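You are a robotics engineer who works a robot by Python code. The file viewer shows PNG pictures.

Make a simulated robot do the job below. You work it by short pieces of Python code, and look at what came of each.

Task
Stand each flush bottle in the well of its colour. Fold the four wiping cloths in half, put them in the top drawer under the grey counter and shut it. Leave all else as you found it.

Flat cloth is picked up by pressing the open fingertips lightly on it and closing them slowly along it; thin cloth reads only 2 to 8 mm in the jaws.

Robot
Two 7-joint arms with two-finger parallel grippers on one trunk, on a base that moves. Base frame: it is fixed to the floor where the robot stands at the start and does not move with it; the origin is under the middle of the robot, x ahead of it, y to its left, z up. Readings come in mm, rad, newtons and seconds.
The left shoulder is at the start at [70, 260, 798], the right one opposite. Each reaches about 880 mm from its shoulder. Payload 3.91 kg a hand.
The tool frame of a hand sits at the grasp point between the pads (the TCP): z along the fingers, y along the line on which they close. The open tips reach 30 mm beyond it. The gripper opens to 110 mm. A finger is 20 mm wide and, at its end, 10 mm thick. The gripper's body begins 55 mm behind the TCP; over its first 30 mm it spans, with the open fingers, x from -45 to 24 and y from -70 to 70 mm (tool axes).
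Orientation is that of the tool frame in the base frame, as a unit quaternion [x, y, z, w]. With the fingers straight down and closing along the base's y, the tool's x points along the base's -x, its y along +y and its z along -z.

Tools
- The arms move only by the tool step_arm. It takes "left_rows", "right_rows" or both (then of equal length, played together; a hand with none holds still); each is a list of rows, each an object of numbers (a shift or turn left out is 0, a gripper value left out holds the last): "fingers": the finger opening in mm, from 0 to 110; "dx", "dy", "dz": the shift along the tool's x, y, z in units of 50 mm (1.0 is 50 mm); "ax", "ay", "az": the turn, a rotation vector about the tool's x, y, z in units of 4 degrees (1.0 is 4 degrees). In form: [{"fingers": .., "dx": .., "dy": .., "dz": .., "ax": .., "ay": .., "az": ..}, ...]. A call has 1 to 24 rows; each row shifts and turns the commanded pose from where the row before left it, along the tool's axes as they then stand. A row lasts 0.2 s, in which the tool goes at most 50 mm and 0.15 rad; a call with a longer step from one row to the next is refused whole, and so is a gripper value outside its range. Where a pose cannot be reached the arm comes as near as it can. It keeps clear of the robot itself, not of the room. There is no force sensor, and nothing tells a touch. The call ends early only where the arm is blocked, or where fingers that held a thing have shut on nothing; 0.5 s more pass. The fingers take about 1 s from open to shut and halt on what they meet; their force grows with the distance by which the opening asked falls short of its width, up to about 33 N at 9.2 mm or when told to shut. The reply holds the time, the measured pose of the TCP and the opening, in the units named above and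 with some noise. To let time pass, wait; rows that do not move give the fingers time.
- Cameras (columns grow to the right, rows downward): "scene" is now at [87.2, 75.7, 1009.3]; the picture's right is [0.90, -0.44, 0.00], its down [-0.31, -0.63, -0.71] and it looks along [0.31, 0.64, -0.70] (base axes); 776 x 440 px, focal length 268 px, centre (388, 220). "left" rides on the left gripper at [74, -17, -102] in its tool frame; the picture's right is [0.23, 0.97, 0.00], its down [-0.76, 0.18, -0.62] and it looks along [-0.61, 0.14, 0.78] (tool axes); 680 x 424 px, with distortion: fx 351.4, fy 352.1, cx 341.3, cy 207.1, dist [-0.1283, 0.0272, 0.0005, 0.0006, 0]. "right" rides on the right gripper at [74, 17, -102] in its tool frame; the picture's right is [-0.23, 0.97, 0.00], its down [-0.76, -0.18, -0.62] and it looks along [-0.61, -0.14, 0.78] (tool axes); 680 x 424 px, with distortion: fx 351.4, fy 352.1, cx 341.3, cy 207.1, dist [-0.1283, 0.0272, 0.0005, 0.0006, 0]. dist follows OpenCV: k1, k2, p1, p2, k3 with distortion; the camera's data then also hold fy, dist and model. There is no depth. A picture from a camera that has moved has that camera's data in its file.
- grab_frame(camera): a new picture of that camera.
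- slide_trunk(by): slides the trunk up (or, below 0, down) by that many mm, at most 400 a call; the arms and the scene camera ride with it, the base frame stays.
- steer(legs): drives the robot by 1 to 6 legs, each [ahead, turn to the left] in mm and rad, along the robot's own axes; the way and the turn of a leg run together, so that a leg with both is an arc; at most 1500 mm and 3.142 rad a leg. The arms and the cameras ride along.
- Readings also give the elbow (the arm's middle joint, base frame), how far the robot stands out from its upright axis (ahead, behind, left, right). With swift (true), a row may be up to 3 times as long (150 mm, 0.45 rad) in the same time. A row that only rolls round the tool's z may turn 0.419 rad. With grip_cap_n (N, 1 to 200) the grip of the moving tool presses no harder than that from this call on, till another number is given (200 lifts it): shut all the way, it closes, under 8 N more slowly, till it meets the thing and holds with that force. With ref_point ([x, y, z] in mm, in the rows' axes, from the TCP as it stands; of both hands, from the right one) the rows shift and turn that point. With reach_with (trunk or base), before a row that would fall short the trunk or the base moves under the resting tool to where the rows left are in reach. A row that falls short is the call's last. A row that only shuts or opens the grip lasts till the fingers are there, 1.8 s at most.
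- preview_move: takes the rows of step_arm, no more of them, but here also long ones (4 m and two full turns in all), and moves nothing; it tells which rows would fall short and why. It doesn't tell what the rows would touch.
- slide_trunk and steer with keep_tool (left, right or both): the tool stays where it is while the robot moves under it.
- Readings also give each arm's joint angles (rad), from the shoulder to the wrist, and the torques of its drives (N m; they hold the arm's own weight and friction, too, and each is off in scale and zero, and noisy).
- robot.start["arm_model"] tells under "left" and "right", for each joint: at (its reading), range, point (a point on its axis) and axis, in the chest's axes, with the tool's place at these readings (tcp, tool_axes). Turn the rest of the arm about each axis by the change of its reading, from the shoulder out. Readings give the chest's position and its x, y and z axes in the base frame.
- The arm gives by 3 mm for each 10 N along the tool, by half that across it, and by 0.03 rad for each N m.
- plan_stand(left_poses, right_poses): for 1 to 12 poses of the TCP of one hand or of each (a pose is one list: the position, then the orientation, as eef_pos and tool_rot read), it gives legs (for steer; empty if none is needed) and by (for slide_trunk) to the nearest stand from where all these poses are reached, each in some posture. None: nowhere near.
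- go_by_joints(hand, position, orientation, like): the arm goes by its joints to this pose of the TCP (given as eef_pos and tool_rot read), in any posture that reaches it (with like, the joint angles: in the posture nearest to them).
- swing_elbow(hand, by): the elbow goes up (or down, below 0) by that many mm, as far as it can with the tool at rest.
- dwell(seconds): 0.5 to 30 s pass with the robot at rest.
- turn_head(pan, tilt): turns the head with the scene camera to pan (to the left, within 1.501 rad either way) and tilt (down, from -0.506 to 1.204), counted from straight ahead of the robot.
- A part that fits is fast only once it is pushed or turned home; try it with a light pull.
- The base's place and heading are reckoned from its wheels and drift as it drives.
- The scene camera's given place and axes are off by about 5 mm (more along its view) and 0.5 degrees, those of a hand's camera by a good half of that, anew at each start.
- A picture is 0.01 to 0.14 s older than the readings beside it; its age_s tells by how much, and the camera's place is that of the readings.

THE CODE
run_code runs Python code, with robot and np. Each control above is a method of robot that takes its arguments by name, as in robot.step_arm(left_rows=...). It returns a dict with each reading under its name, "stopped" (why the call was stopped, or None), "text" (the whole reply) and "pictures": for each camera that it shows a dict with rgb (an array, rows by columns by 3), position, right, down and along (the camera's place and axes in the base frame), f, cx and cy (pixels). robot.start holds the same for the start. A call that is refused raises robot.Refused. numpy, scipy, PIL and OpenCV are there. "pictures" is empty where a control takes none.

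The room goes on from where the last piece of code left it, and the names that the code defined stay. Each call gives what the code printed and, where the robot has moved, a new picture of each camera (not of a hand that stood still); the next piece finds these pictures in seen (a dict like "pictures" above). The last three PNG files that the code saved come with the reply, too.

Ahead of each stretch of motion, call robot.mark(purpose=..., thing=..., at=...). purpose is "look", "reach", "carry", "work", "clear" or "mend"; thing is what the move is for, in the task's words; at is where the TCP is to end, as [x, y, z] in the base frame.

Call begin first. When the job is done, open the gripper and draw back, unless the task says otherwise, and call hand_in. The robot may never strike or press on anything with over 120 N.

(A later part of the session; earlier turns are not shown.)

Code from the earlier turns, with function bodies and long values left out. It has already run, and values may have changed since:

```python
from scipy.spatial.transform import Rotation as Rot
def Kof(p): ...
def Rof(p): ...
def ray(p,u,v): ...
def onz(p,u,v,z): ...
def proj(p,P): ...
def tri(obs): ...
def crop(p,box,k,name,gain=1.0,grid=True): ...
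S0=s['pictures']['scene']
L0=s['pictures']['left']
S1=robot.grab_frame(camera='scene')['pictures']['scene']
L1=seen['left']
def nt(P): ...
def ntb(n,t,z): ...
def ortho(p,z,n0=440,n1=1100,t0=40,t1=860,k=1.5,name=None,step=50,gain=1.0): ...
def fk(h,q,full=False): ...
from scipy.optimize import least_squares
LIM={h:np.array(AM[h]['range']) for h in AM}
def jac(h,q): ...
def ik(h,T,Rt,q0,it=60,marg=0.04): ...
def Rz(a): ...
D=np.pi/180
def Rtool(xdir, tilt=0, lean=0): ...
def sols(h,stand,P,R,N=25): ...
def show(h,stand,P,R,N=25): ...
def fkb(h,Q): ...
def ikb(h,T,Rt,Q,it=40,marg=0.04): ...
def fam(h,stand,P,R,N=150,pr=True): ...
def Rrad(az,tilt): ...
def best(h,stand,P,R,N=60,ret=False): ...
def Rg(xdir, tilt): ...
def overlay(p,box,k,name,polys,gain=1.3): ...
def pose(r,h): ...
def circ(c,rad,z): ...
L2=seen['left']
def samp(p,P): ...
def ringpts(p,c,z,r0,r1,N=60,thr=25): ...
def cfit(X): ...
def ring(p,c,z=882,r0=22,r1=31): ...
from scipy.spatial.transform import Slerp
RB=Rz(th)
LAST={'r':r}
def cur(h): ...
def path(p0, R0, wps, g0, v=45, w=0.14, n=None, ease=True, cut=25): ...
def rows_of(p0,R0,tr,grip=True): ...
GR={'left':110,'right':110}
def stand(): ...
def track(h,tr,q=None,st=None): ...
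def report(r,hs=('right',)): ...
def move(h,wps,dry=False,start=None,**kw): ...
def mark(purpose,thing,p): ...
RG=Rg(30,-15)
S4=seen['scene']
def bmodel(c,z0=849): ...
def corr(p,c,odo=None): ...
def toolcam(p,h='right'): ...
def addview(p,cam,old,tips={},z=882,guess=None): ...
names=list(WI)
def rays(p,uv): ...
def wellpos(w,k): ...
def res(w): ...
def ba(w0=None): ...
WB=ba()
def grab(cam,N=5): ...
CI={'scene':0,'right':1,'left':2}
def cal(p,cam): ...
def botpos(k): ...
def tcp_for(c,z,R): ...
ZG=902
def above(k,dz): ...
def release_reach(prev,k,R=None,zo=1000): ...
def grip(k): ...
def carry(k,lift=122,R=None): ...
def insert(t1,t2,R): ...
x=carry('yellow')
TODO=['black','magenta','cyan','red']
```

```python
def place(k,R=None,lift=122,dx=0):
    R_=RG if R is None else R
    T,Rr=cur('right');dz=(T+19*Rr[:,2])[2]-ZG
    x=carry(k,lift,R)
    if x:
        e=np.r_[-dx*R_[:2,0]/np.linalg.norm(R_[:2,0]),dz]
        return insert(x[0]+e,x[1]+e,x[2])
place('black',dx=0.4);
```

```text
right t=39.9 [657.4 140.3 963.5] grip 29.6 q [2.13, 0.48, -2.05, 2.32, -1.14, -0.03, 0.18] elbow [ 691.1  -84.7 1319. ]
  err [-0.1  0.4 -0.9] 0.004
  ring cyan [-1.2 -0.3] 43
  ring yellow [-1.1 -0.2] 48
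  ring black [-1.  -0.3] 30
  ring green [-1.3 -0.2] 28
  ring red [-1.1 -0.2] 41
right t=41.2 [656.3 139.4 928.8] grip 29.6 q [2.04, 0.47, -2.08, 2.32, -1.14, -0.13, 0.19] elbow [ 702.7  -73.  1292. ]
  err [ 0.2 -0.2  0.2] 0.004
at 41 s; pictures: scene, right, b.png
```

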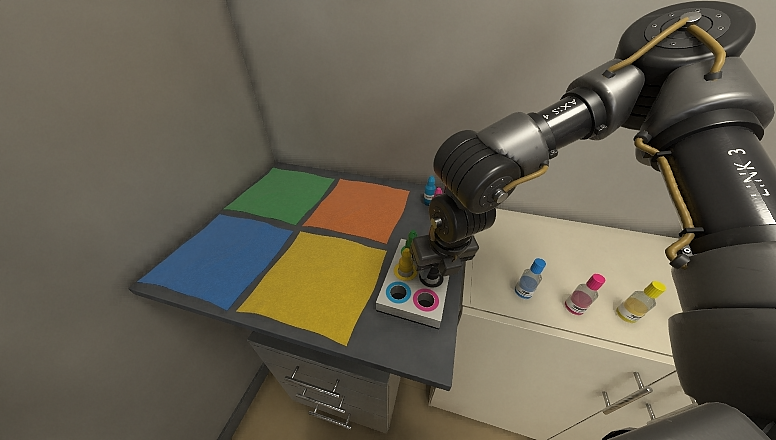

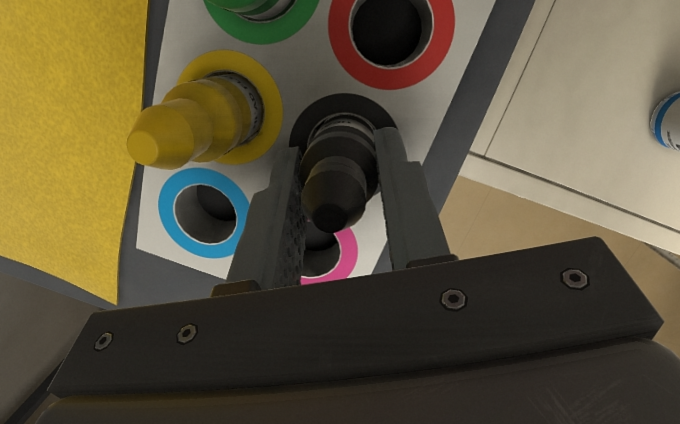

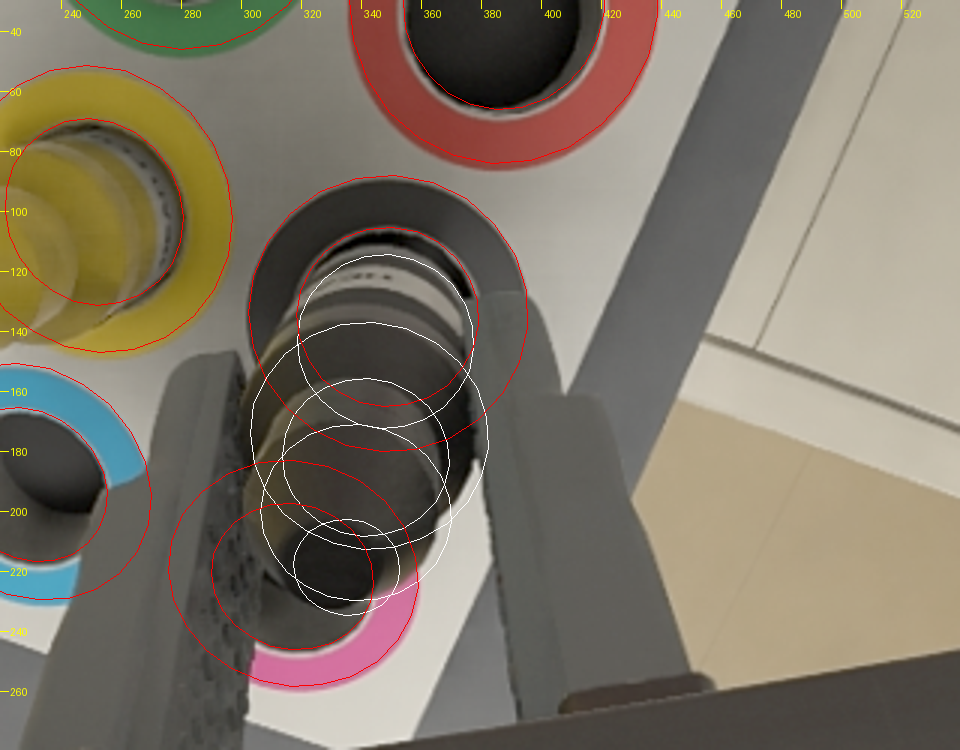

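```python
TODO=['magenta','cyan','red']
if release_reach('black','magenta') is not None: R9=grip('magenta')
p0,R0=cur('right');t1=tcp_for(wellpos(WB,'magenta'),ZG+44,RG)
move('right',[(p0+[0,0,122],R0,None),([t1[0],t1[1],p0[2]+122],RG,None),(t1,RG,None),(t1-[0,0,38],RG,None)],dry=True)
```

```text
right t=44.7 [906.6 165.  920.1] grip 47.7 q [1.88, 0.46, -2.17, 1.28, -1.02, 0.21, -0.72] elbow [ 719.8  -61.  1238. ]
  err [ 0.3  0.7 -0.3] 0.005
right t=46.4 [906.3 165.1 919.7] grip 30.0 q [1.88, 0.46, -2.17, 1.28, -1.02, 0.21, -0.72] elbow [ 719.8  -61.  1238. ]
14 rows; every row is in reach | own ik True [ 2.   0.4 -2.   2.5 -1.2 -0.2  0.5] [ 700.4  -27.5 1284.5]
at 46 s; pictures: scene, right, a.png
```

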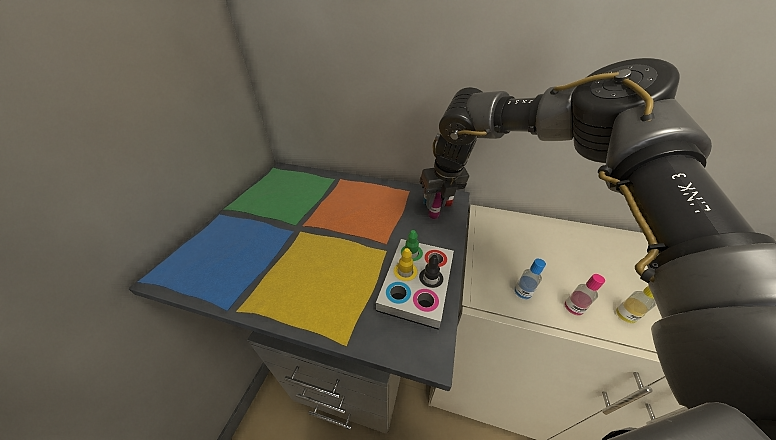

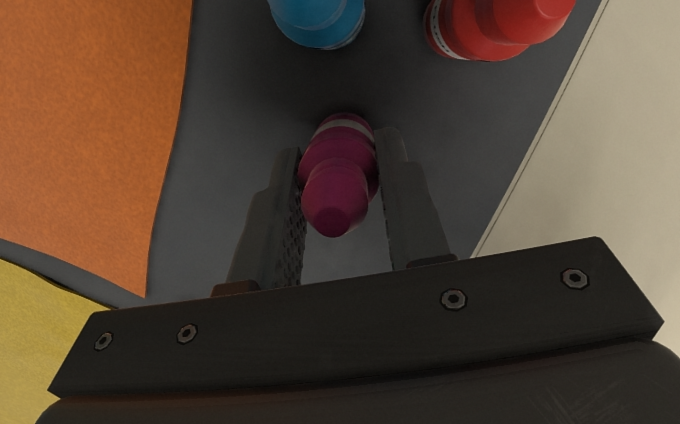

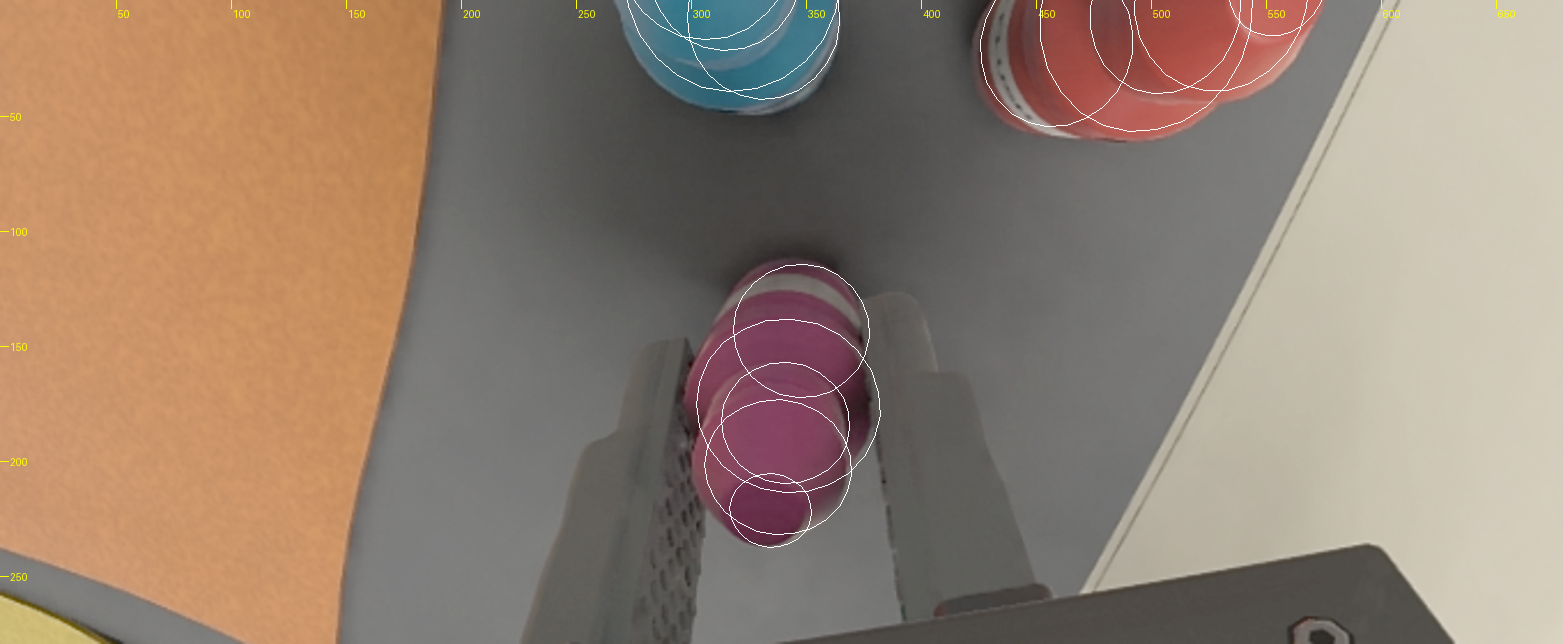

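```python
p9=cal(R9,'right')
def fitb(p,uv,z,rad,k):
    X=np.array([nt(onz(p,*q,z))[:2] for q in uv]);c=least_squares(lambda c:np.linalg.norm(X-c,axis=1)-rad,botpos(k)).x
    print(k,c,c-botpos(k),np.linalg.norm(X-c,axis=1));return c
crop(R9,(250,0,590,80),4.5,'a.png',1.8)
place('magenta',R=Rg(10,-15),dx=0.8);
```

```text
right t=49.7 [598.2 142.7 964.2] grip 30.0 q [2.16, 0.28, -2.01, 2.45, -1.18, 0.01, 0.84] elbow [ 667.4  -14.6 1344. ]
  err [-0.6 -1.  -0.2] 0.002
  ring magenta [-0.9  0.1] 31
  ring cyan [-0.9  0.2] 52
  ring yellow [-1.   0.2] 30
  ring black [-0.9  0.2] 38
right t=50.9 [597.5 143.8 925.9] grip 30.0 q [2.07, 0.24, -2.07, 2.44, -1.18, -0.11, 0.86] elbow [ 677.4    7.3 1314. ]
  err [ 0.5  0.  -0.3] 0.002
at 51 s; pictures: scene, right, a.png, b.png
```

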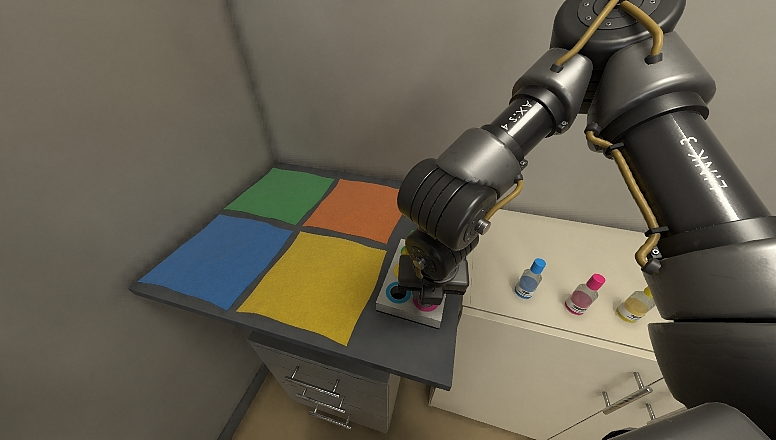

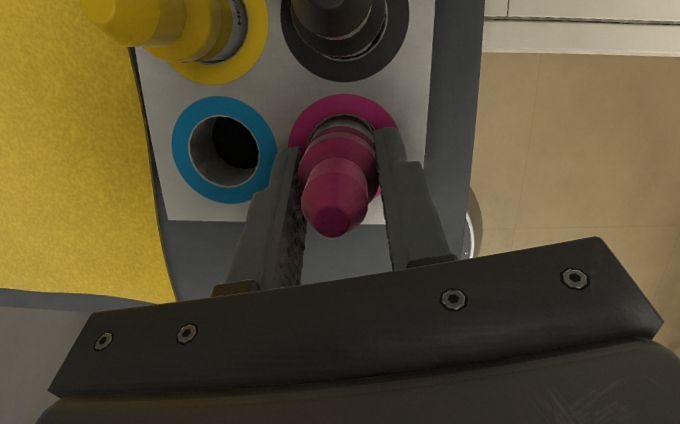

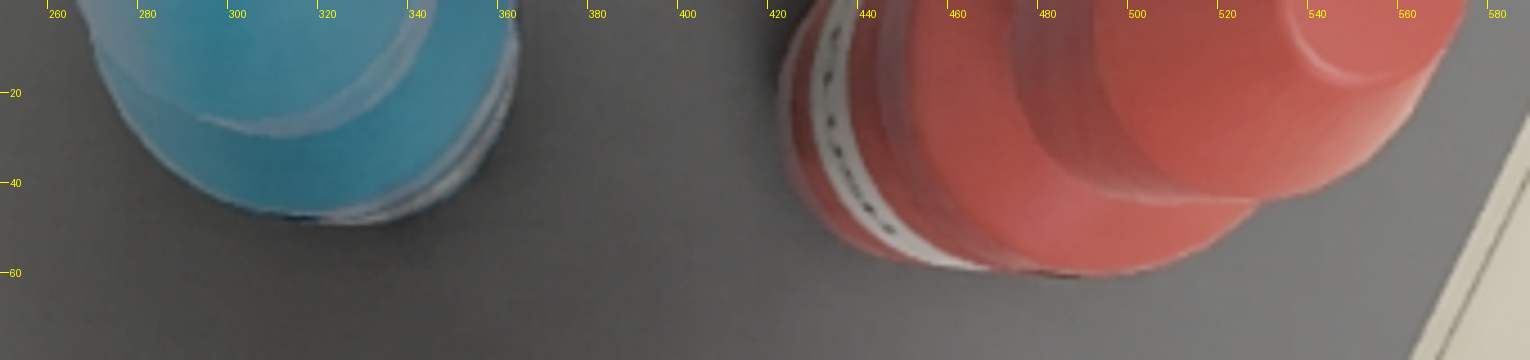

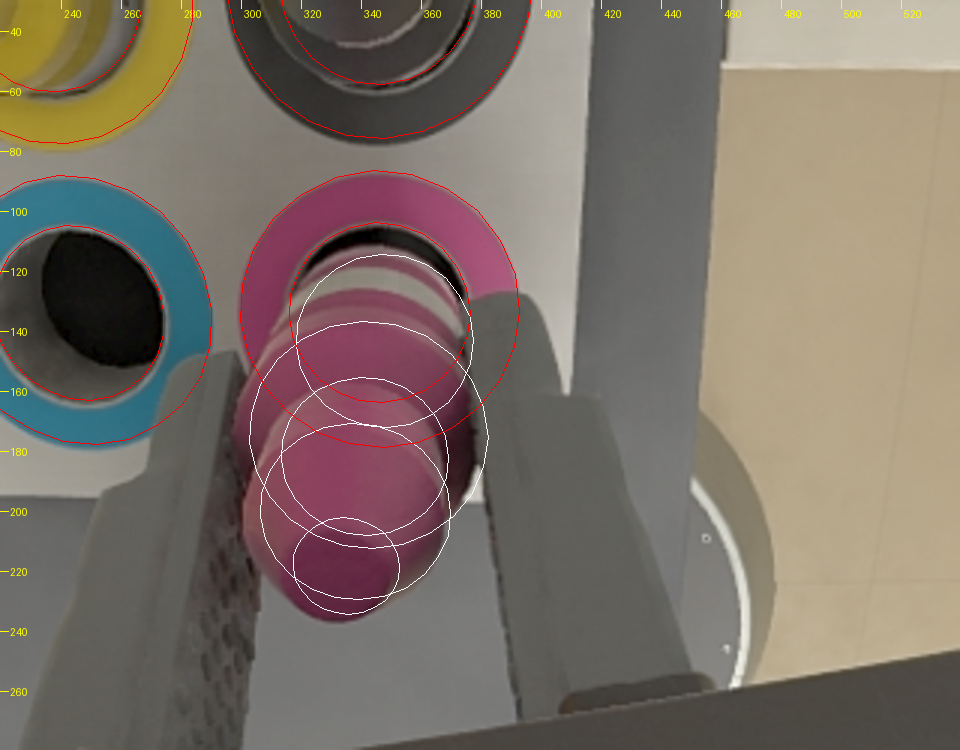

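```python
RBase=cal(grab('right',2),'right')
for z in(200,250,300,350): print(z,[round(float(np.linalg.norm(nt(onz(RBase,*q,z))[:2]-[165,93]))) for q in[(469,198),(474,225),(474,250)]])
c=fitb(p9,[(271,12),(283,34),(300,44),(320,47.5)],911,15.3,'cyan');j=names.index('cyan');WB[28+2*j:30+2*j]=c
c=fitb(p9,[(452.5,20),(455,34),(470,53.5),(493,60.7),(515,54.5)],911,15.3,'red');j=names.index('red');WB[28+2*j:30+2*j]=c
RC=Rg(48,-19)
TODO=['cyan','red']
if release_reach('magenta','cyan',RC) is not None: R10=grip('cyan')
```

```text
200 [256, 249, 256]
250 [254, 239, 236]
300 [255, 233, 221]
350 [258, 230, 210]
cyan [966.  193.8] [-2.4  0. ] [15.2 15.5 15.1 15.3]
red [980.6 137.1] [-0.8 -0.5] [15.  15.4 15.6 15.4 15. ]
right t=54.7 [962.3 189.1 919.2] grip 47.7 q [1.81, 0.38, -2.2, 0.95, -0.9, 0.39, -1.18] elbow [ 720.5  -29.4 1214. ]
  err [ 0.4 -0.1 -0.8] 0.002
right t=56.3 [961.3 189.4 919.5] grip 29.6 q [1.81, 0.38, -2.2, 0.95, -0.9, 0.38, -1.18] elbow [ 720.5  -29.4 1214. ]
at 56 s; pictures: scene, right, a.png
```

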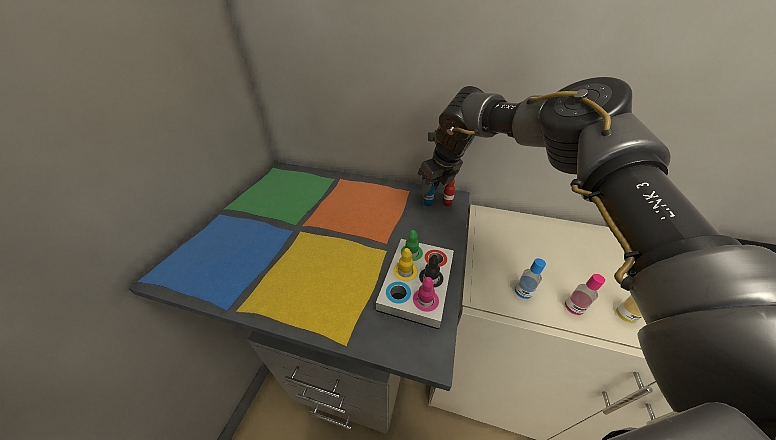

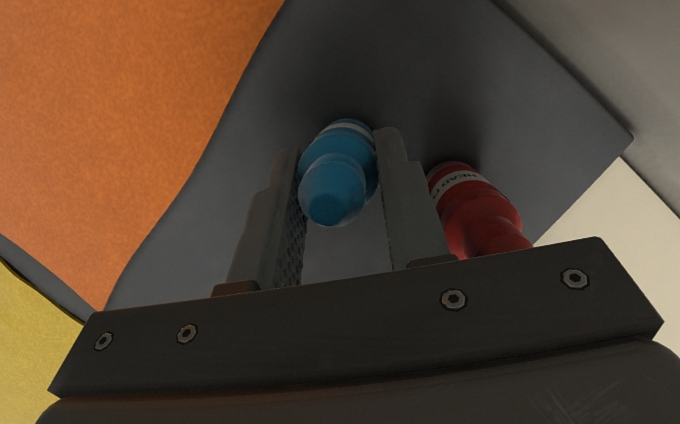

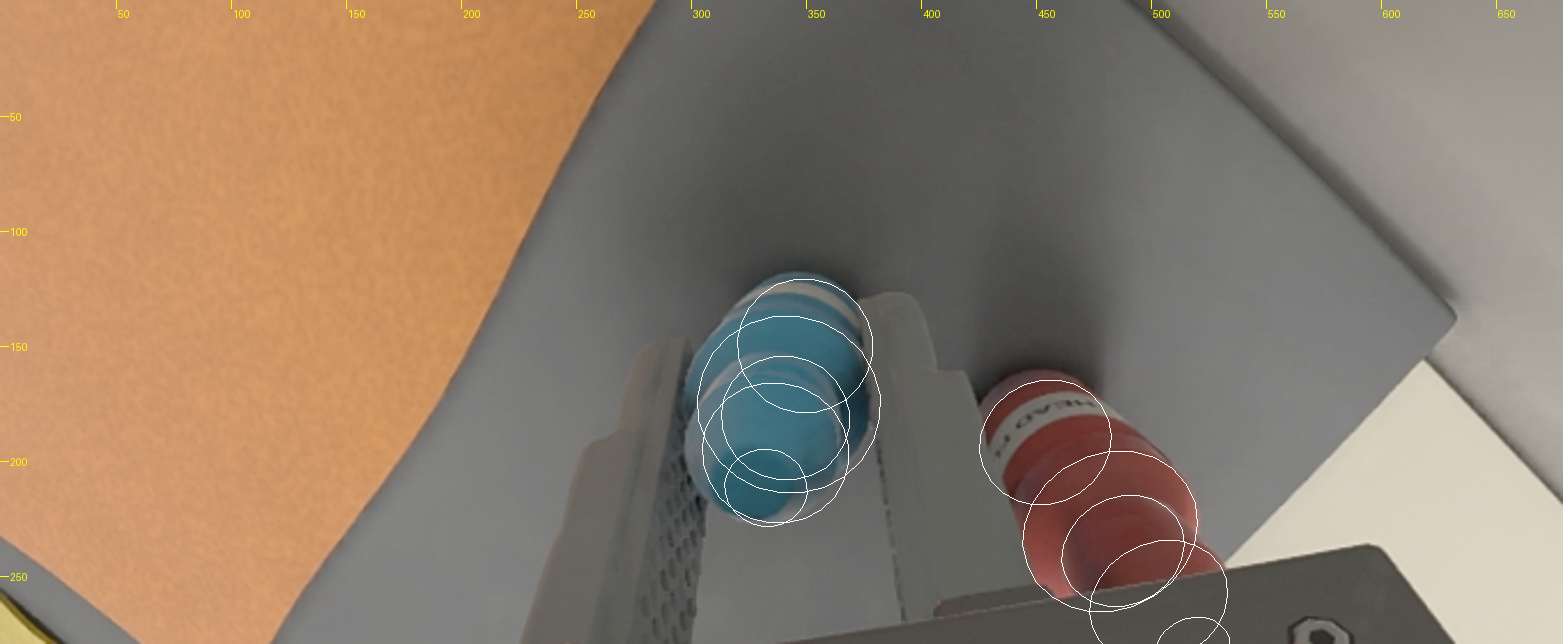

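```python
p10=cal(R10,'right')
print('counter back corner',nt(onz(p10,633,138,850)),nt(onz(p10,492,2,850)),'white top/wall',nt(onz(p10,619,157,799)),nt(onz(p10,679,217,799)))
place('cyan',R=RC,dx=1.0,lift=120);
```

```text
counter back corner [1063.5   74.5  850. ] [1064.2  181.4  850. ] white top/wall [1065.6   36.4  799. ] [1066.4  -39.4  799. ]
right t=59.8 [602.4 198.6 964.2] grip 29.6 q [2.05, 0.34, -1.9, 2.36, -1.17, -0.12, 0.09] elbow [ 689.9  -25.8 1307. ]
  err [0.2 0.4 0.2] 0.002
  ring magenta [-1.1 -0.3] 27
  ring yellow [-1.3 -0.3] 60
  ring black [-1.3 -0.2] 47
  ring red [-1.5  0. ] 48
right t=61.1 [600.6 197.  925.6] grip 29.6 q [1.97, 0.32, -1.96, 2.36, -1.16, -0.24, 0.1] elbow [ 698.8   -9.9 1279. ]
  err [ 0.3 -0.2 -0.4] 0.002
at 61 s; pictures: scene, right, b.png
```

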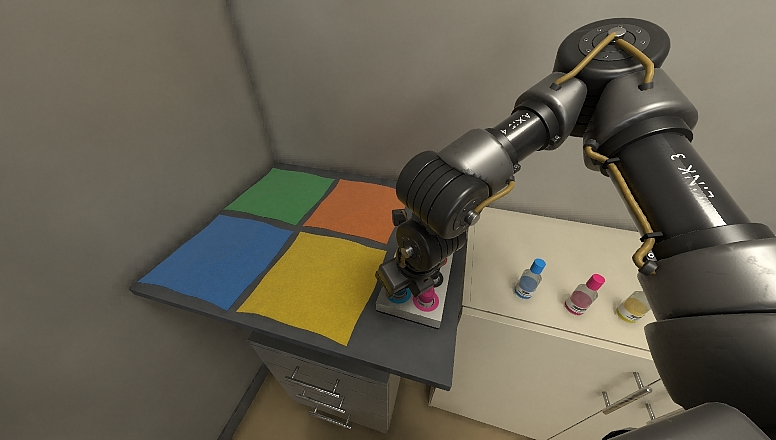

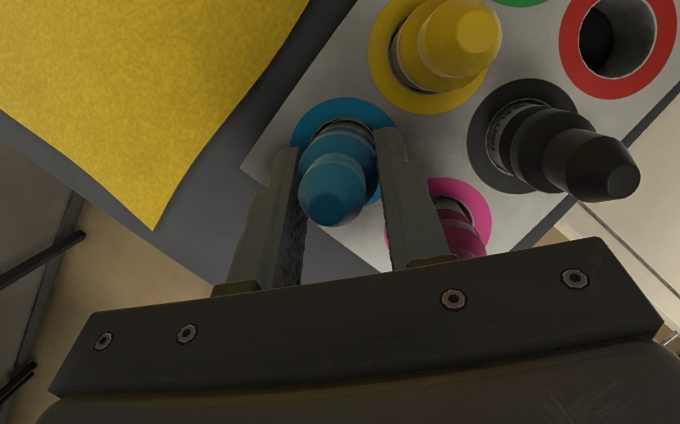

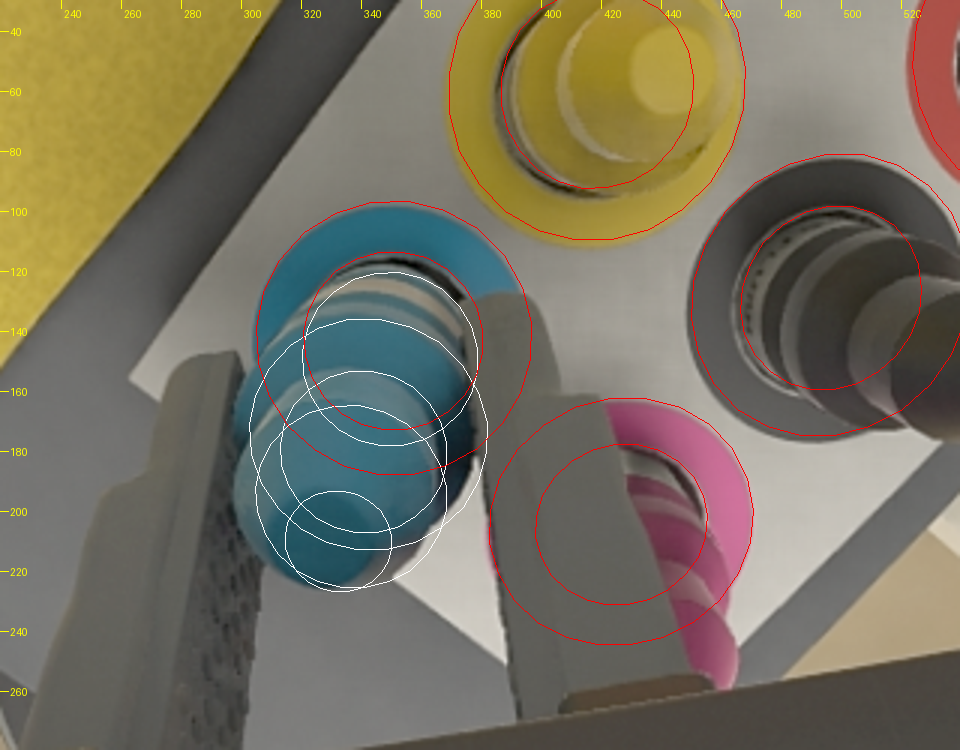

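```python
R11=cal(grab('right',4),'right');crop(R11,(0,100,240,424),3.5,'c.png',2.0)
for q in[(85,235),(0,280),(35,365),(0,400),(82,198),(20,400)]: print(q,nt(onz(R11,*q,0)),nt(onz(R11,*q,60)))
RR_=Rg(45,-20)
TODO=['red']
if release_reach('cyan','red',RR_) is not None: R12=grip('red')
```

```text
(85, 235) [-404.6  760.1    0. ] [-344.7  728.8   60. ]
(0, 280) [-913.3 1051.     0. ] [-824.1 1002.9   60. ]
(35, 365) [-1315.8   774.8     0. ] [-1203.5   742.6    60. ]
(0, 400) [-1783.6   893.1     0. ] [-1644.4   854.     60. ]
(82, 198) [-266.5  821.9    0. ] [-214.5  787.    60. ]
(20, 400) [-1676.9   790.      0. ] [-1543.8   756.9    60. ]
right t=65.2 [976.  131.3 918.2] grip 47.7 q [1.81, 0.53, -2.14, 1.02, -0.93, 0.31, -1.22] elbow [ 726.9  -82.7 1211. ]
  err [ 0.  -1.2 -1.7] 0.004
right t=66.9 [975.8 130.2 918.9] grip 30.0 q [1.81, 0.53, -2.14, 1.03, -0.93, 0.31, -1.22] elbow [ 727.5  -84.  1212. ]
at 67 s; pictures: scene, right, c.png, a.png
```

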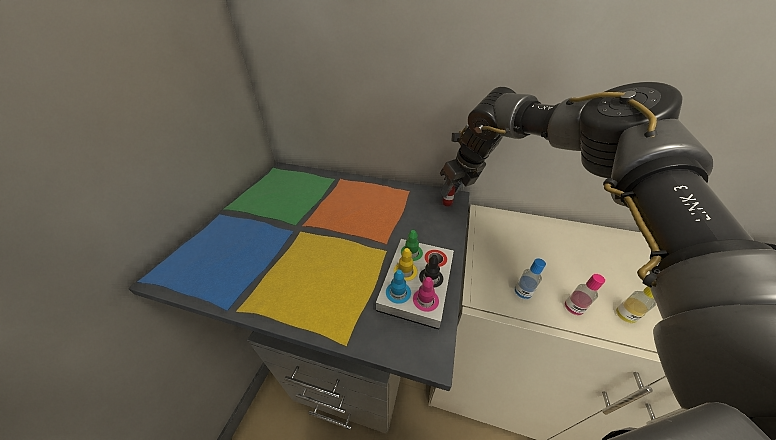

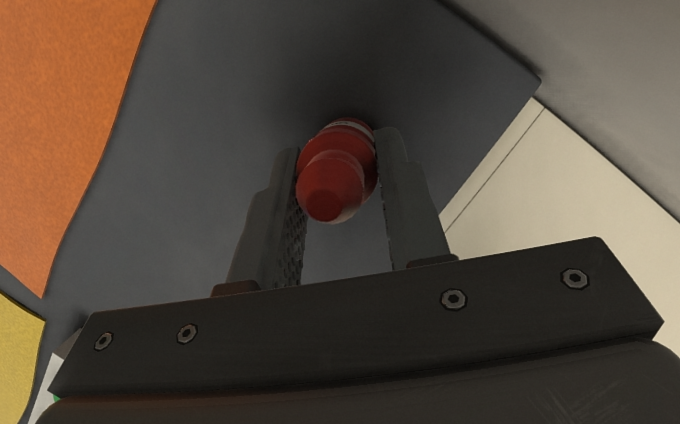

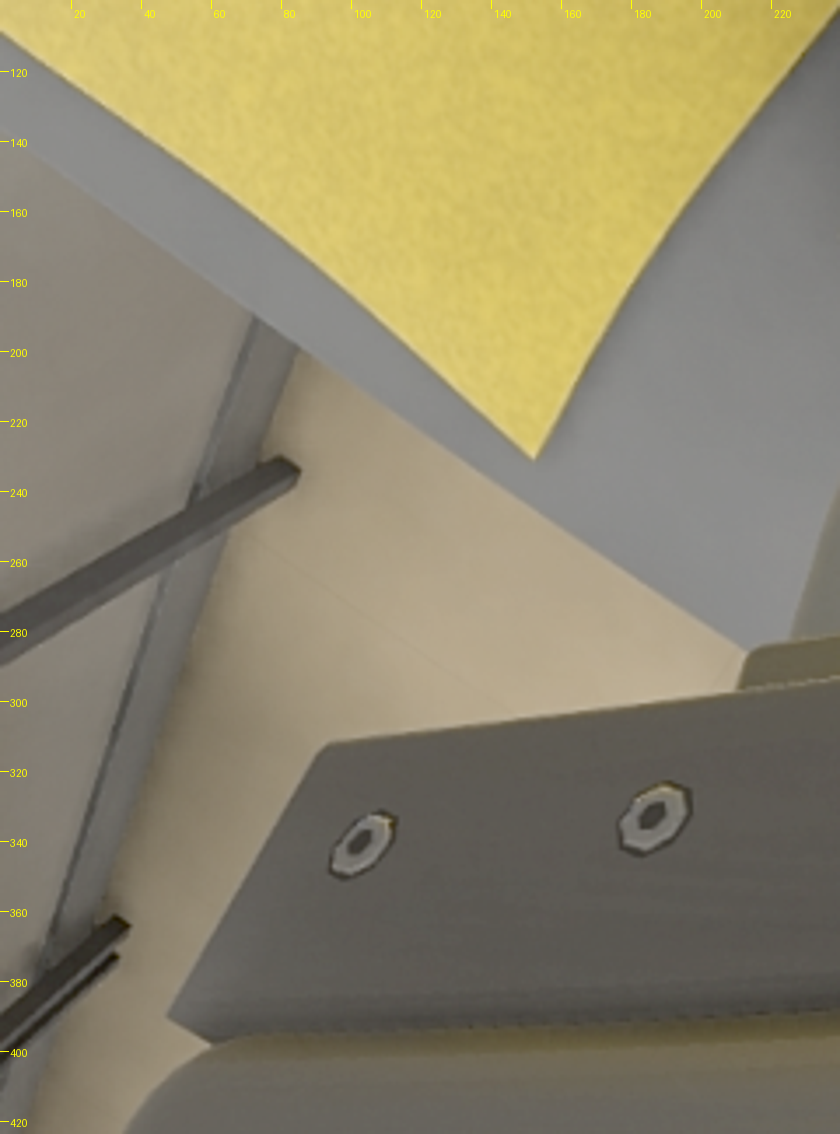

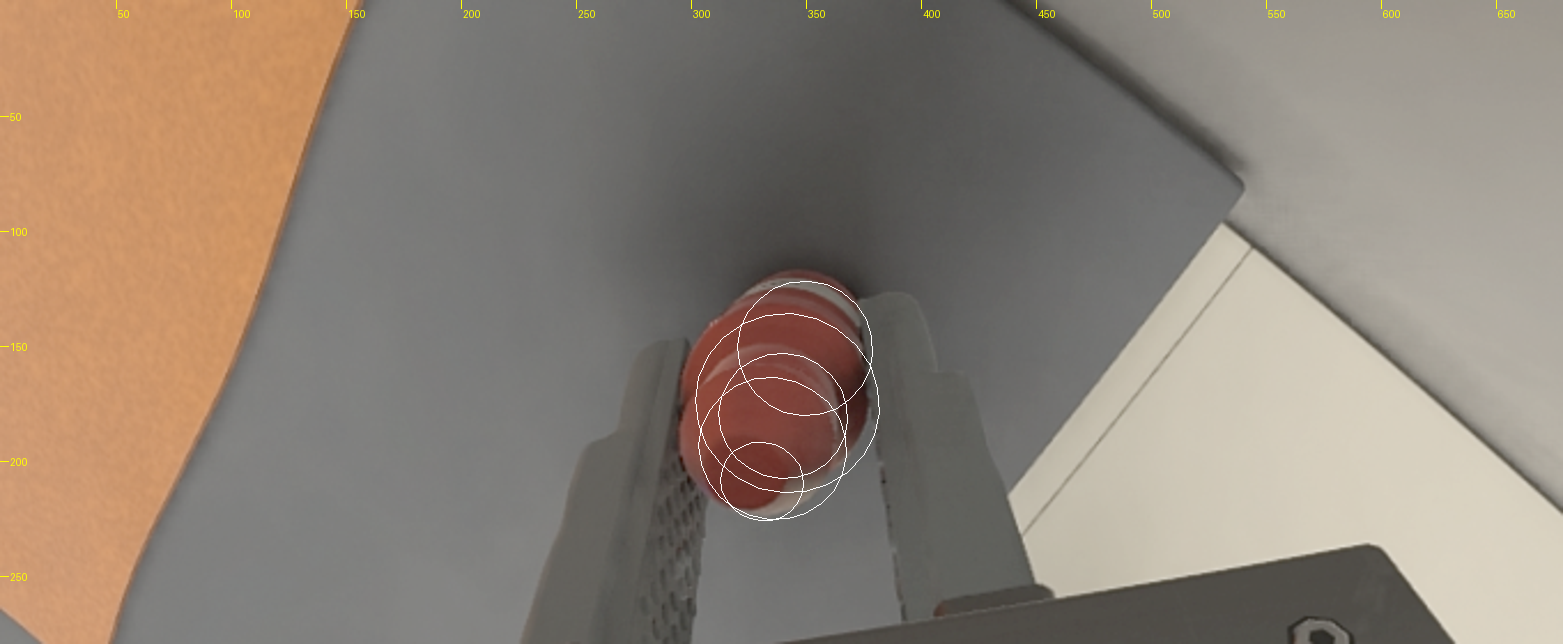

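```python
place('red',R=RR_,dx=1.6,lift=80);
```

```text
right t=69.5 [714.7 136.4 963.3] grip 30.0 q [2.03, 0.67, -1.98, 2.2, -1.16, -0.1, -0.35] elbow [ 707.4 -145.8 1276. ]
  err [-0.6  0.8 -0.6] 0.001
  ring cyan [-1.2 -0.3] 30
  ring yellow [-1.1 -0.3] 41
  ring green [-1.  -0.3] 48
  ring red [-0.9 -0.5] 28
right t=70.7 [713.9 134.7 925.6] grip 30.0 q [1.96, 0.67, -2.02, 2.2, -1.11, -0.2, -0.36] elbow [ 715.7 -140.3 1253. ]
  err [0.8 0.5 0.2] 0.003
at 71 s; pictures: scene, right, b.png
```

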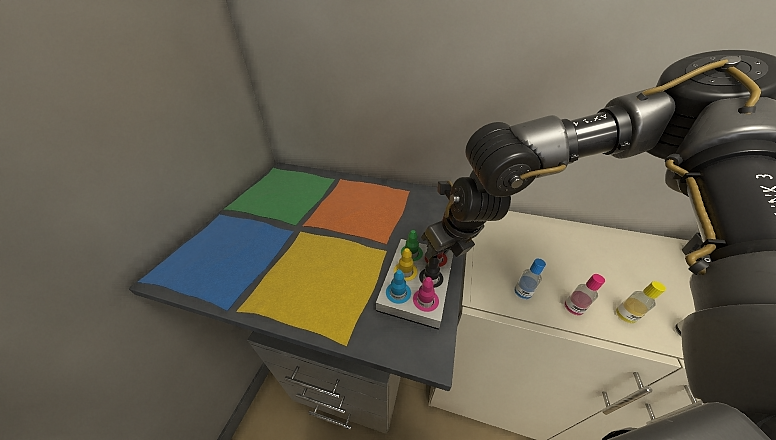

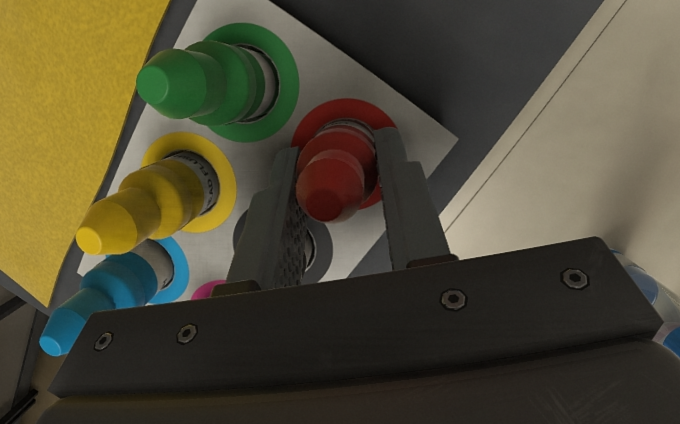

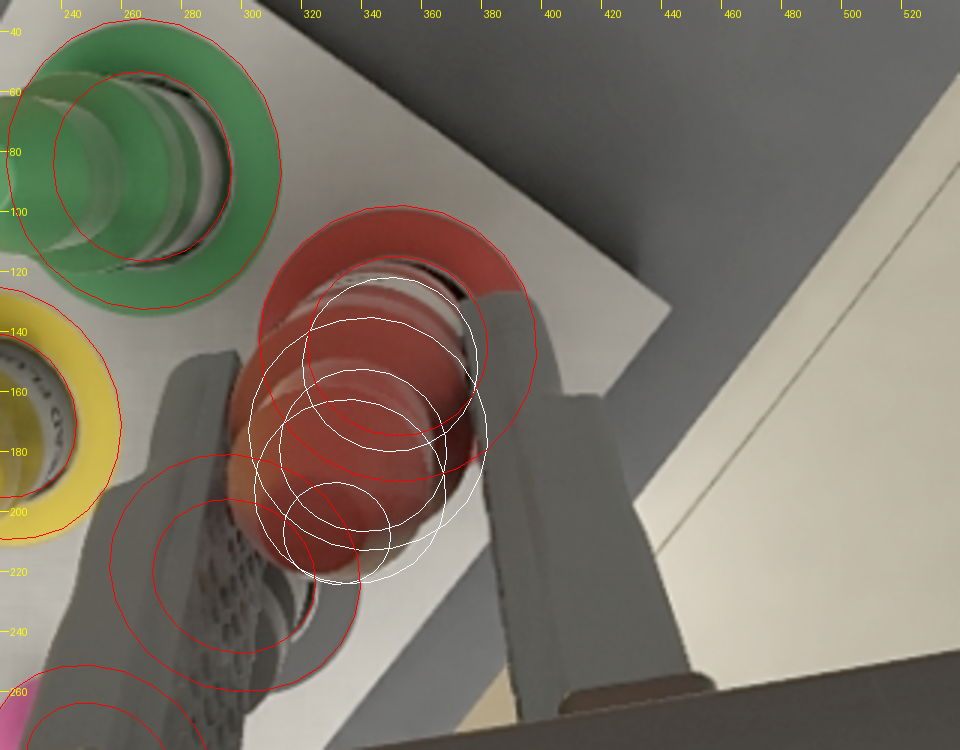

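```python
def calo(p,cam): return corr(p,WB[6*CI[cam]:6*CI[cam]+6],WB[18:21])
s0,l0,s1,l1=calo(S0,'scene'),calo(L0,'left'),calo(S1,'scene'),calo(L1,'left')
def onn(p,u,v,n):
    o,d=ray(p,u,v);o=RB.T@o;d=RB.T@d;return o+d*(n-o[0])/d[0]
for nm,o in [('corner',[(s0,464.5,220.5),(l0,255.5,200)]),('h1R',[(s0,407,226.5),(l0,386,105)]),('h1L',[(s0,362,197),(l0,554,90)]),('postR',[(s0,411,216),(l0,405.5,138)]),('postL',[(s0,377,194.5),(l0,526.5,127)])]:
    X,e=tri(o);print(nm,nt(X),e)
for q in[(262,185),(680,146),(288,127),(615,98),(300,80),(545,56)]: print(q,onn(l0,*q,519))
print(onn(s0,343,151,519))
ortho(cal(S4,'scene'),851,name='a.png')
ortho(cal(L2,'left'),0,-300,700,-100,900,1,name='b.png',gain=1.5)
print(nt(onz(cal(L2,'left'),420,3,0)),nt(onz(cal(L2,'left'),240,192,0)))
```

```text
corner [518.4 204.7 600.1] [0.6, 0.6]
h1R [478.8 330.1 520.5] [0.8, 0.8]
h1L [478.7 497.7 520.6] [0.1, 0.1]
postR [517.8 349.  518. ] [0.2, 0.2]
postL [518.5 477.5 517.8] [0.2, 0.2]
(262, 185) [519.  206.2 575.3]
(680, 146) [519.  605.5 579.4]
(288, 127) [519.  216.6 454. ]
(615, 98) [519.  614.2 462.8]
(300, 80) [519.  214.8 277.6]
(545, 56) [519.  611.9 284.1]
[519.  616.5 601.8]
[ 97.3 833.    0. ] [1080.4  822.     0. ]
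at 71 s; pictures: a.png, b.png
```

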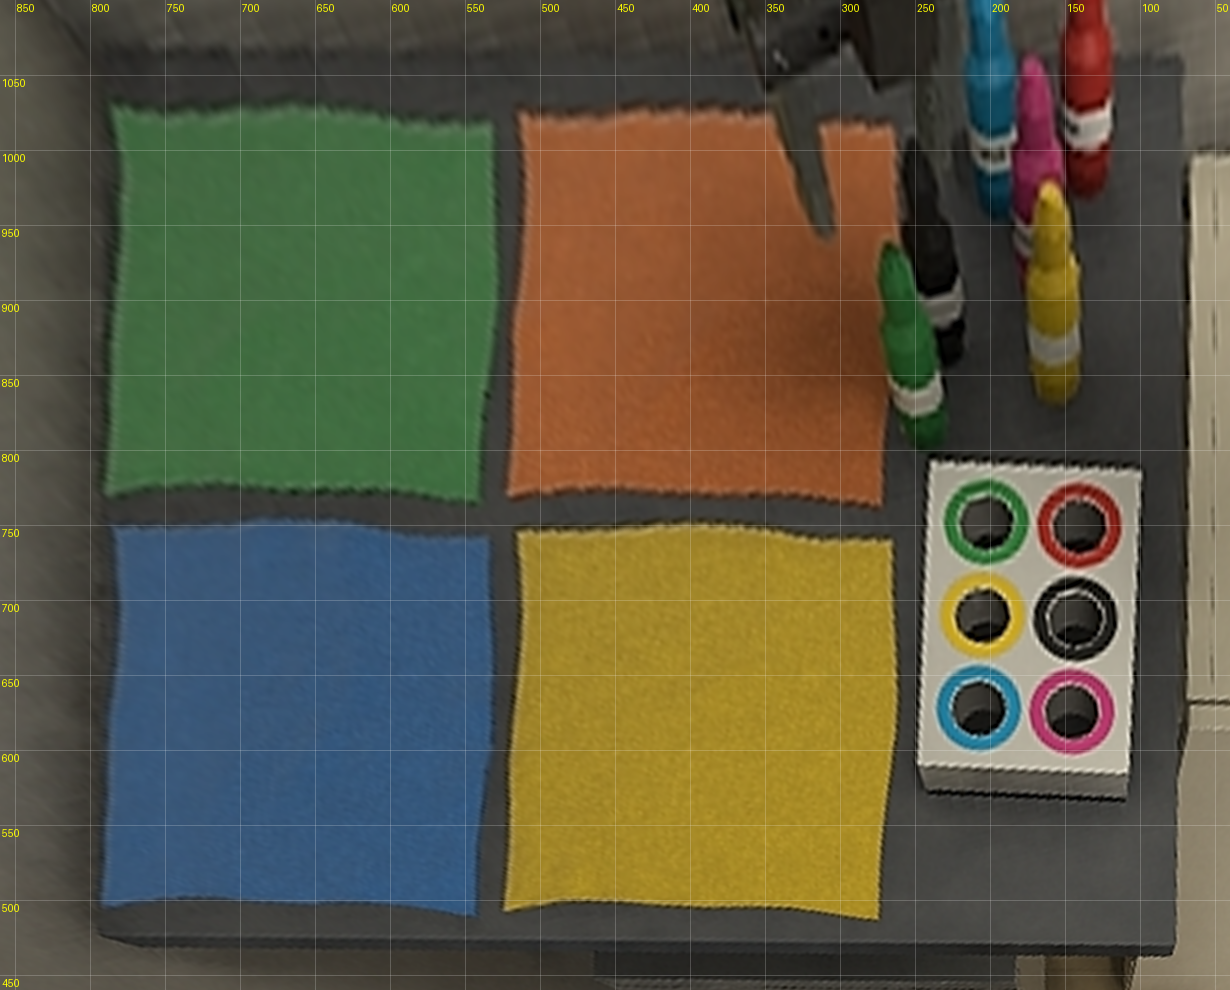

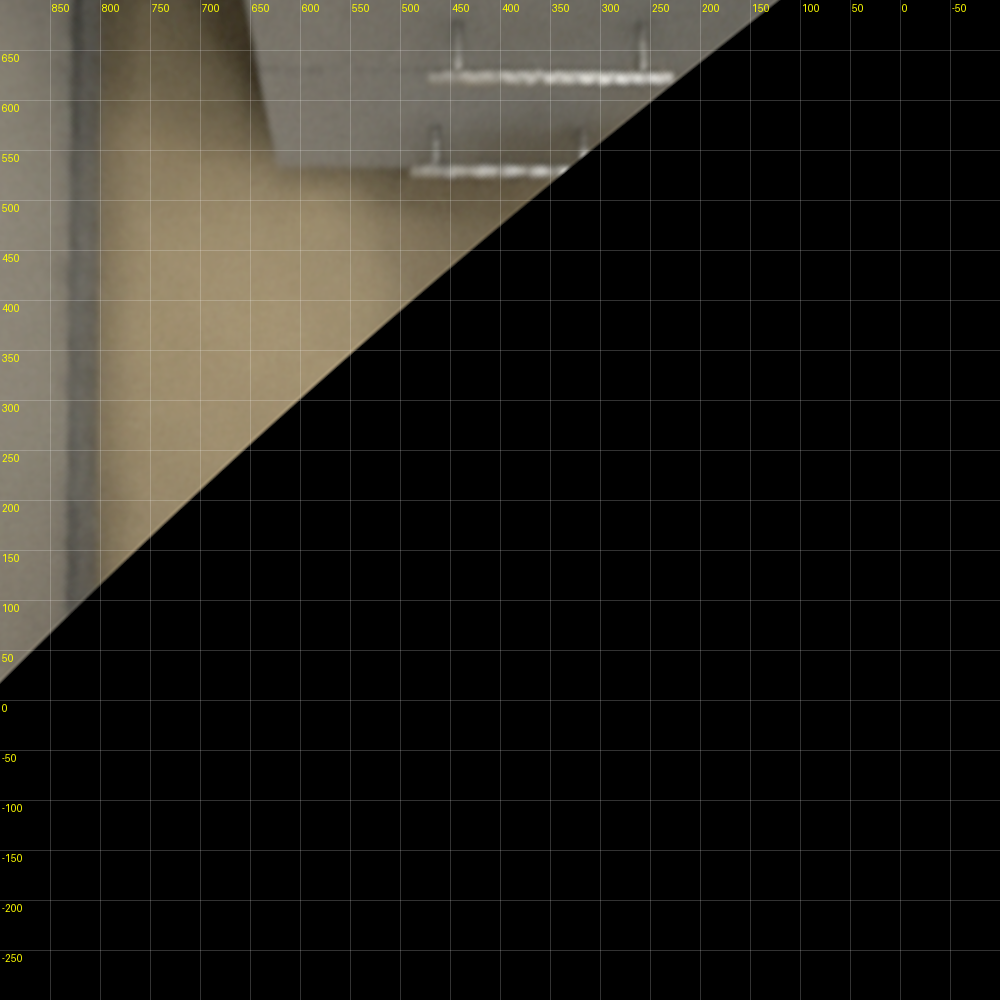

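```python
BOX={'lwall':((-2000,812,0),(2000,900,3000)),'bwall':((1066,-2000,0),(1200,900,3000)),'counter':((473,75,812),(1066,800,850)),
'rack':((572,108,850),(755,240,885)),'bottles':((587,124,850),(738,220,956)),'unit':((519,205,0),(1066,618,601)),'white':((660,-750,0),(1066,62,800)),'inks':((720,-400,800),(830,-40,930)),'pole':((-430,740,0),(-380,790,2000))}
def drawer_boxes(op):
    if op<=0: return {}
    f=519-op
    return {'dfront':((f,207,458),(f+19,614,580)),'dR':((f,222,465),(519,238,570)),'dL':((f,586,465),(519,602,570)),'dfloor':((f,222,462),(519,602,478))}
HP=np.array([(x,y,z) for x in(-45,24) for y in(-70,0,70) for z in(-55,-85)]+[(x,y,z) for x in(70,102) for y in(-32,32) for z in(-90,-130)],float)
def arm_spheres(h,q,o,Rb):
    T,Rt,P,A=fk(h,q,True);S=[]
    for f in(0,.3,.55,.8): S.append((*(P[1]+f*(P[3]-P[1])),62))
    S.append((*P[3],72))
    for f in(.35,.7): S.append((*(P[3]+f*(P[4]-P[3])),50))
    S+= [(*P[4],60),(*P[5],58),(*(T-125*Rt[:,2]),42)]
    S+=[(*(T+Rt@p),1) for p in HP]
    S=np.array(S);S[:,:3]=S[:,:3]@Rb.T+o;return S
def clear(S,boxes):
    b=(1e9,None)
    for k,(lo,hi) in boxes.items():
        d=np.maximum(np.array(lo)-S[:,:3],S[:,:3]-np.array(hi));d=np.linalg.norm(np.maximum(d,0),axis=1)+np.minimum(d.max(1),0)-S[:,3]
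        if d.min()<b[0]: b=(round(float(d.min())),k+str(int(d.argmin())))
    return b
def trk(h,q,o,Rb,p0,R0,p1,R1):
    n=int(max(np.linalg.norm(p1-p0)/40,Rot.from_matrix(R0.T@R1).magnitude()/0.15))+1;sl=Slerp([0,1],Rot.from_matrix([R0,R1]));out=[]
    for s in np.linspace(0,1,n+1)[1:]:
        q,ok=ik(h,Rb.T@(p0+s*(p1-p0)-o),Rb.T@sl(s).as_matrix(),q,15,0.02);out.append((q,ok))
    return out
def sim(seq,st,Q=None,op=0,pr=True):
    # seq: (name,left pose or None,right pose or None)
    o=np.array([st[0],st[1],st[3]],float);Rb=Rz(st[2]*D);boxes={**BOX,**drawer_boxes(op)}
    Q={h:np.array(LAST['r'][h+'_joint angles']) for h in('left','right')} if Q is None else dict(Q);allr=[]
    for nm,*ps in seq:
        line=f'{nm:14s}'
        for h,ps_ in zip(('left','right'),ps):
            if ps_ is None: line+=' '*62;continue
            T,R=fk(h,Q[h]);tk=trk(h,Q[h],o,Rb,Rb@T+o,Rb@R,np.array(ps_[0],float),ps_[1]);Q[h]=tk[-1][0]
            c=min((clear(arm_spheres(h,q,o,Rb),boxes) for q,_ in tk[::2]+tk[-1:]),key=lambda a:a[0]);ok=all(x[1] for x in tk)
            m=np.minimum(Q[h]-LIM[h][:,0],LIM[h][:,1]-Q[h]);allr.append((nm,h,ok,tk[-1][1],c,m.min(),Q[h][3]))
            line+=f" {h[0]} {'ok ' if ok else ('mid' if tk[-1][1] else 'BAD')} {str(np.round(Q[h],1).tolist()).replace(' ',''):36s} {c[0]:4d} {c[1]:12s}|"
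        A=arm_spheres('left',Q['left'],o,Rb);B=arm_spheres('right',Q['right'],o,Rb)
        d=(np.linalg.norm(A[:,None,:3]-B[None,:,:3],axis=2)-A[:,None,3]-B[None,:,3]).min()
        if pr: print(line,f'arms {d:.0f}')
    return Q if pr else (Q,allr)
def two(n,tc,ztip,tilt=0,lean=(0,0),sp=172,xd=(90,90)):
    out=[]
    for s,le,x in((1,lean[0],xd[0]),(-1,lean[1],xd[1])):
        R=Rtool(x,tilt,le);out.append((np.array([n,tc+s*sp/2,ztip])-30*R[:,2],R))
    return out
st=(165,93,29.4,1147)
seq=[('ready',((400,540,1030),Rtool(100)),((690,160,1010),Rg(60,-10))),
('over y',*two(618,394,900)),('pinch y',*two(618,394,852)),('lift',*two(618,394,965)),('lay',*two(492,394,858,20)),('up',*two(492,394,900,10)),
('over b',*two(620,662,900,0,(15,25))),('pinch b',*two(620,662,852,0,(15,25))),('lift',*two(640,662,965,10,(15,25))),('lay',*two(545,662,858,20,(15,25))),
('over o',*two(757,394,900,0,(0,10))),('pinch o',*two(757,394,852,0,(0,10))),('lift',*two(757,394,965,10,(0,10))),('left',*two(618,662,965,10,(15,25))),('lay',*two(492,662,858,20,(15,25)))]
Q=sim(seq,st)
```

```text
ready          l ok  [-0.7,2.5,0.8,2.2,-1.0,0.5,1.1]       106 lwall4      | r ok  [2.1,0.6,-1.9,2.1,-1.2,0.2,-0.6]       36 bottles10   | arms 339
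over y         l BAD [-1.1,2.5,1.1,1.9,-1.0,0.2,0.8]        72 lwall4      | r ok  [2.0,0.0,-2.0,1.7,-1.1,0.3,-1.0]       51 bottles14   | arms 80
pinch y        l BAD [-1.1,2.5,1.0,1.9,-0.9,0.2,0.8]        71 lwall4      | r ok  [1.9,0.0,-2.0,1.7,-1.1,0.2,-1.0]       42 bottles14   | arms 85
lift           l BAD [-1.1,2.5,1.3,1.9,-1.2,0.3,0.8]        72 lwall4      | r ok  [2.1,0.1,-1.9,1.7,-1.2,0.5,-1.0]       46 bottles12   | arms 75
lay            l BAD [-1.1,2.5,0.9,2.3,-0.8,-0.3,1.0]       69 lwall4      | r ok  [2.0,-0.4,-2.0,2.0,-1.3,0.0,-0.3]      59 bottles14   | arms 47
up             l BAD [-1.1,2.5,1.1,2.2,-1.1,0.0,1.0]        71 lwall4      | r ok  [2.0,-0.2,-1.9,2.0,-1.2,0.2,-0.5]      68 bottles14   | arms 45
over b         l BAD [-1.1,2.5,0.9,1.4,-1.1,0.1,0.3]        -9 lwall26     | r BAD [1.7,-0.4,-1.9,0.7,-1.0,0.3,-1.4]      82 bottles14   | arms 63
pinch b        l BAD [-1.1,2.5,0.8,1.5,-0.9,0.1,0.4]       -10 lwall26     | r BAD [1.6,-0.4,-1.9,0.7,-0.9,0.3,-1.4]      51 counter14   | arms 68
lift           l BAD [-1.1,2.5,1.0,1.4,-1.1,0.1,0.2]       -10 lwall26     | r BAD [1.7,-0.4,-1.6,0.6,-1.3,0.1,-1.5]      82 counter10   | arms 81
lay            l ok  [-1.1,2.5,0.6,1.6,-0.7,-0.1,0.4]       -9 lwall26     | r BAD [1.5,-0.4,-1.7,0.9,-1.3,-0.4,-1.2]     15 counter10   | arms 95
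over o         l BAD [-1.1,2.5,1.1,1.6,-0.8,0.4,0.6]        16 lwall26     | r ok  [1.7,0.3,-1.6,1.3,-1.4,0.1,-1.6]       31 counter10   | arms 173
pinch o        l BAD [-1.1,2.5,0.9,1.6,-0.6,0.4,0.5]        70 lwall4      | r ok  [1.6,0.3,-1.6,1.3,-1.4,0.0,-1.6]       23 bottles11   | arms 192
lift           l BAD [-1.1,2.5,1.2,1.8,-0.9,0.1,0.7]        71 lwall4      | r ok  [1.8,0.3,-1.6,1.4,-1.4,0.1,-1.4]       29 bottles10   | arms 126
left           l BAD [-1.1,2.5,1.0,1.4,-1.2,0.1,0.2]        -8 lwall26     | r BAD [1.8,-0.4,-1.8,0.8,-1.2,0.2,-1.3]      93 bottles10   | arms 65
lay            l ok  [-1.1,2.3,0.8,1.8,-0.8,-0.2,0.3]       -9 lwall26     | r BAD [1.3,-0.4,-1.4,0.9,-1.4,-0.7,-1.2]     15 counter10   | arms 87
at 71 s; pictures: none, as the robot has not moved
```

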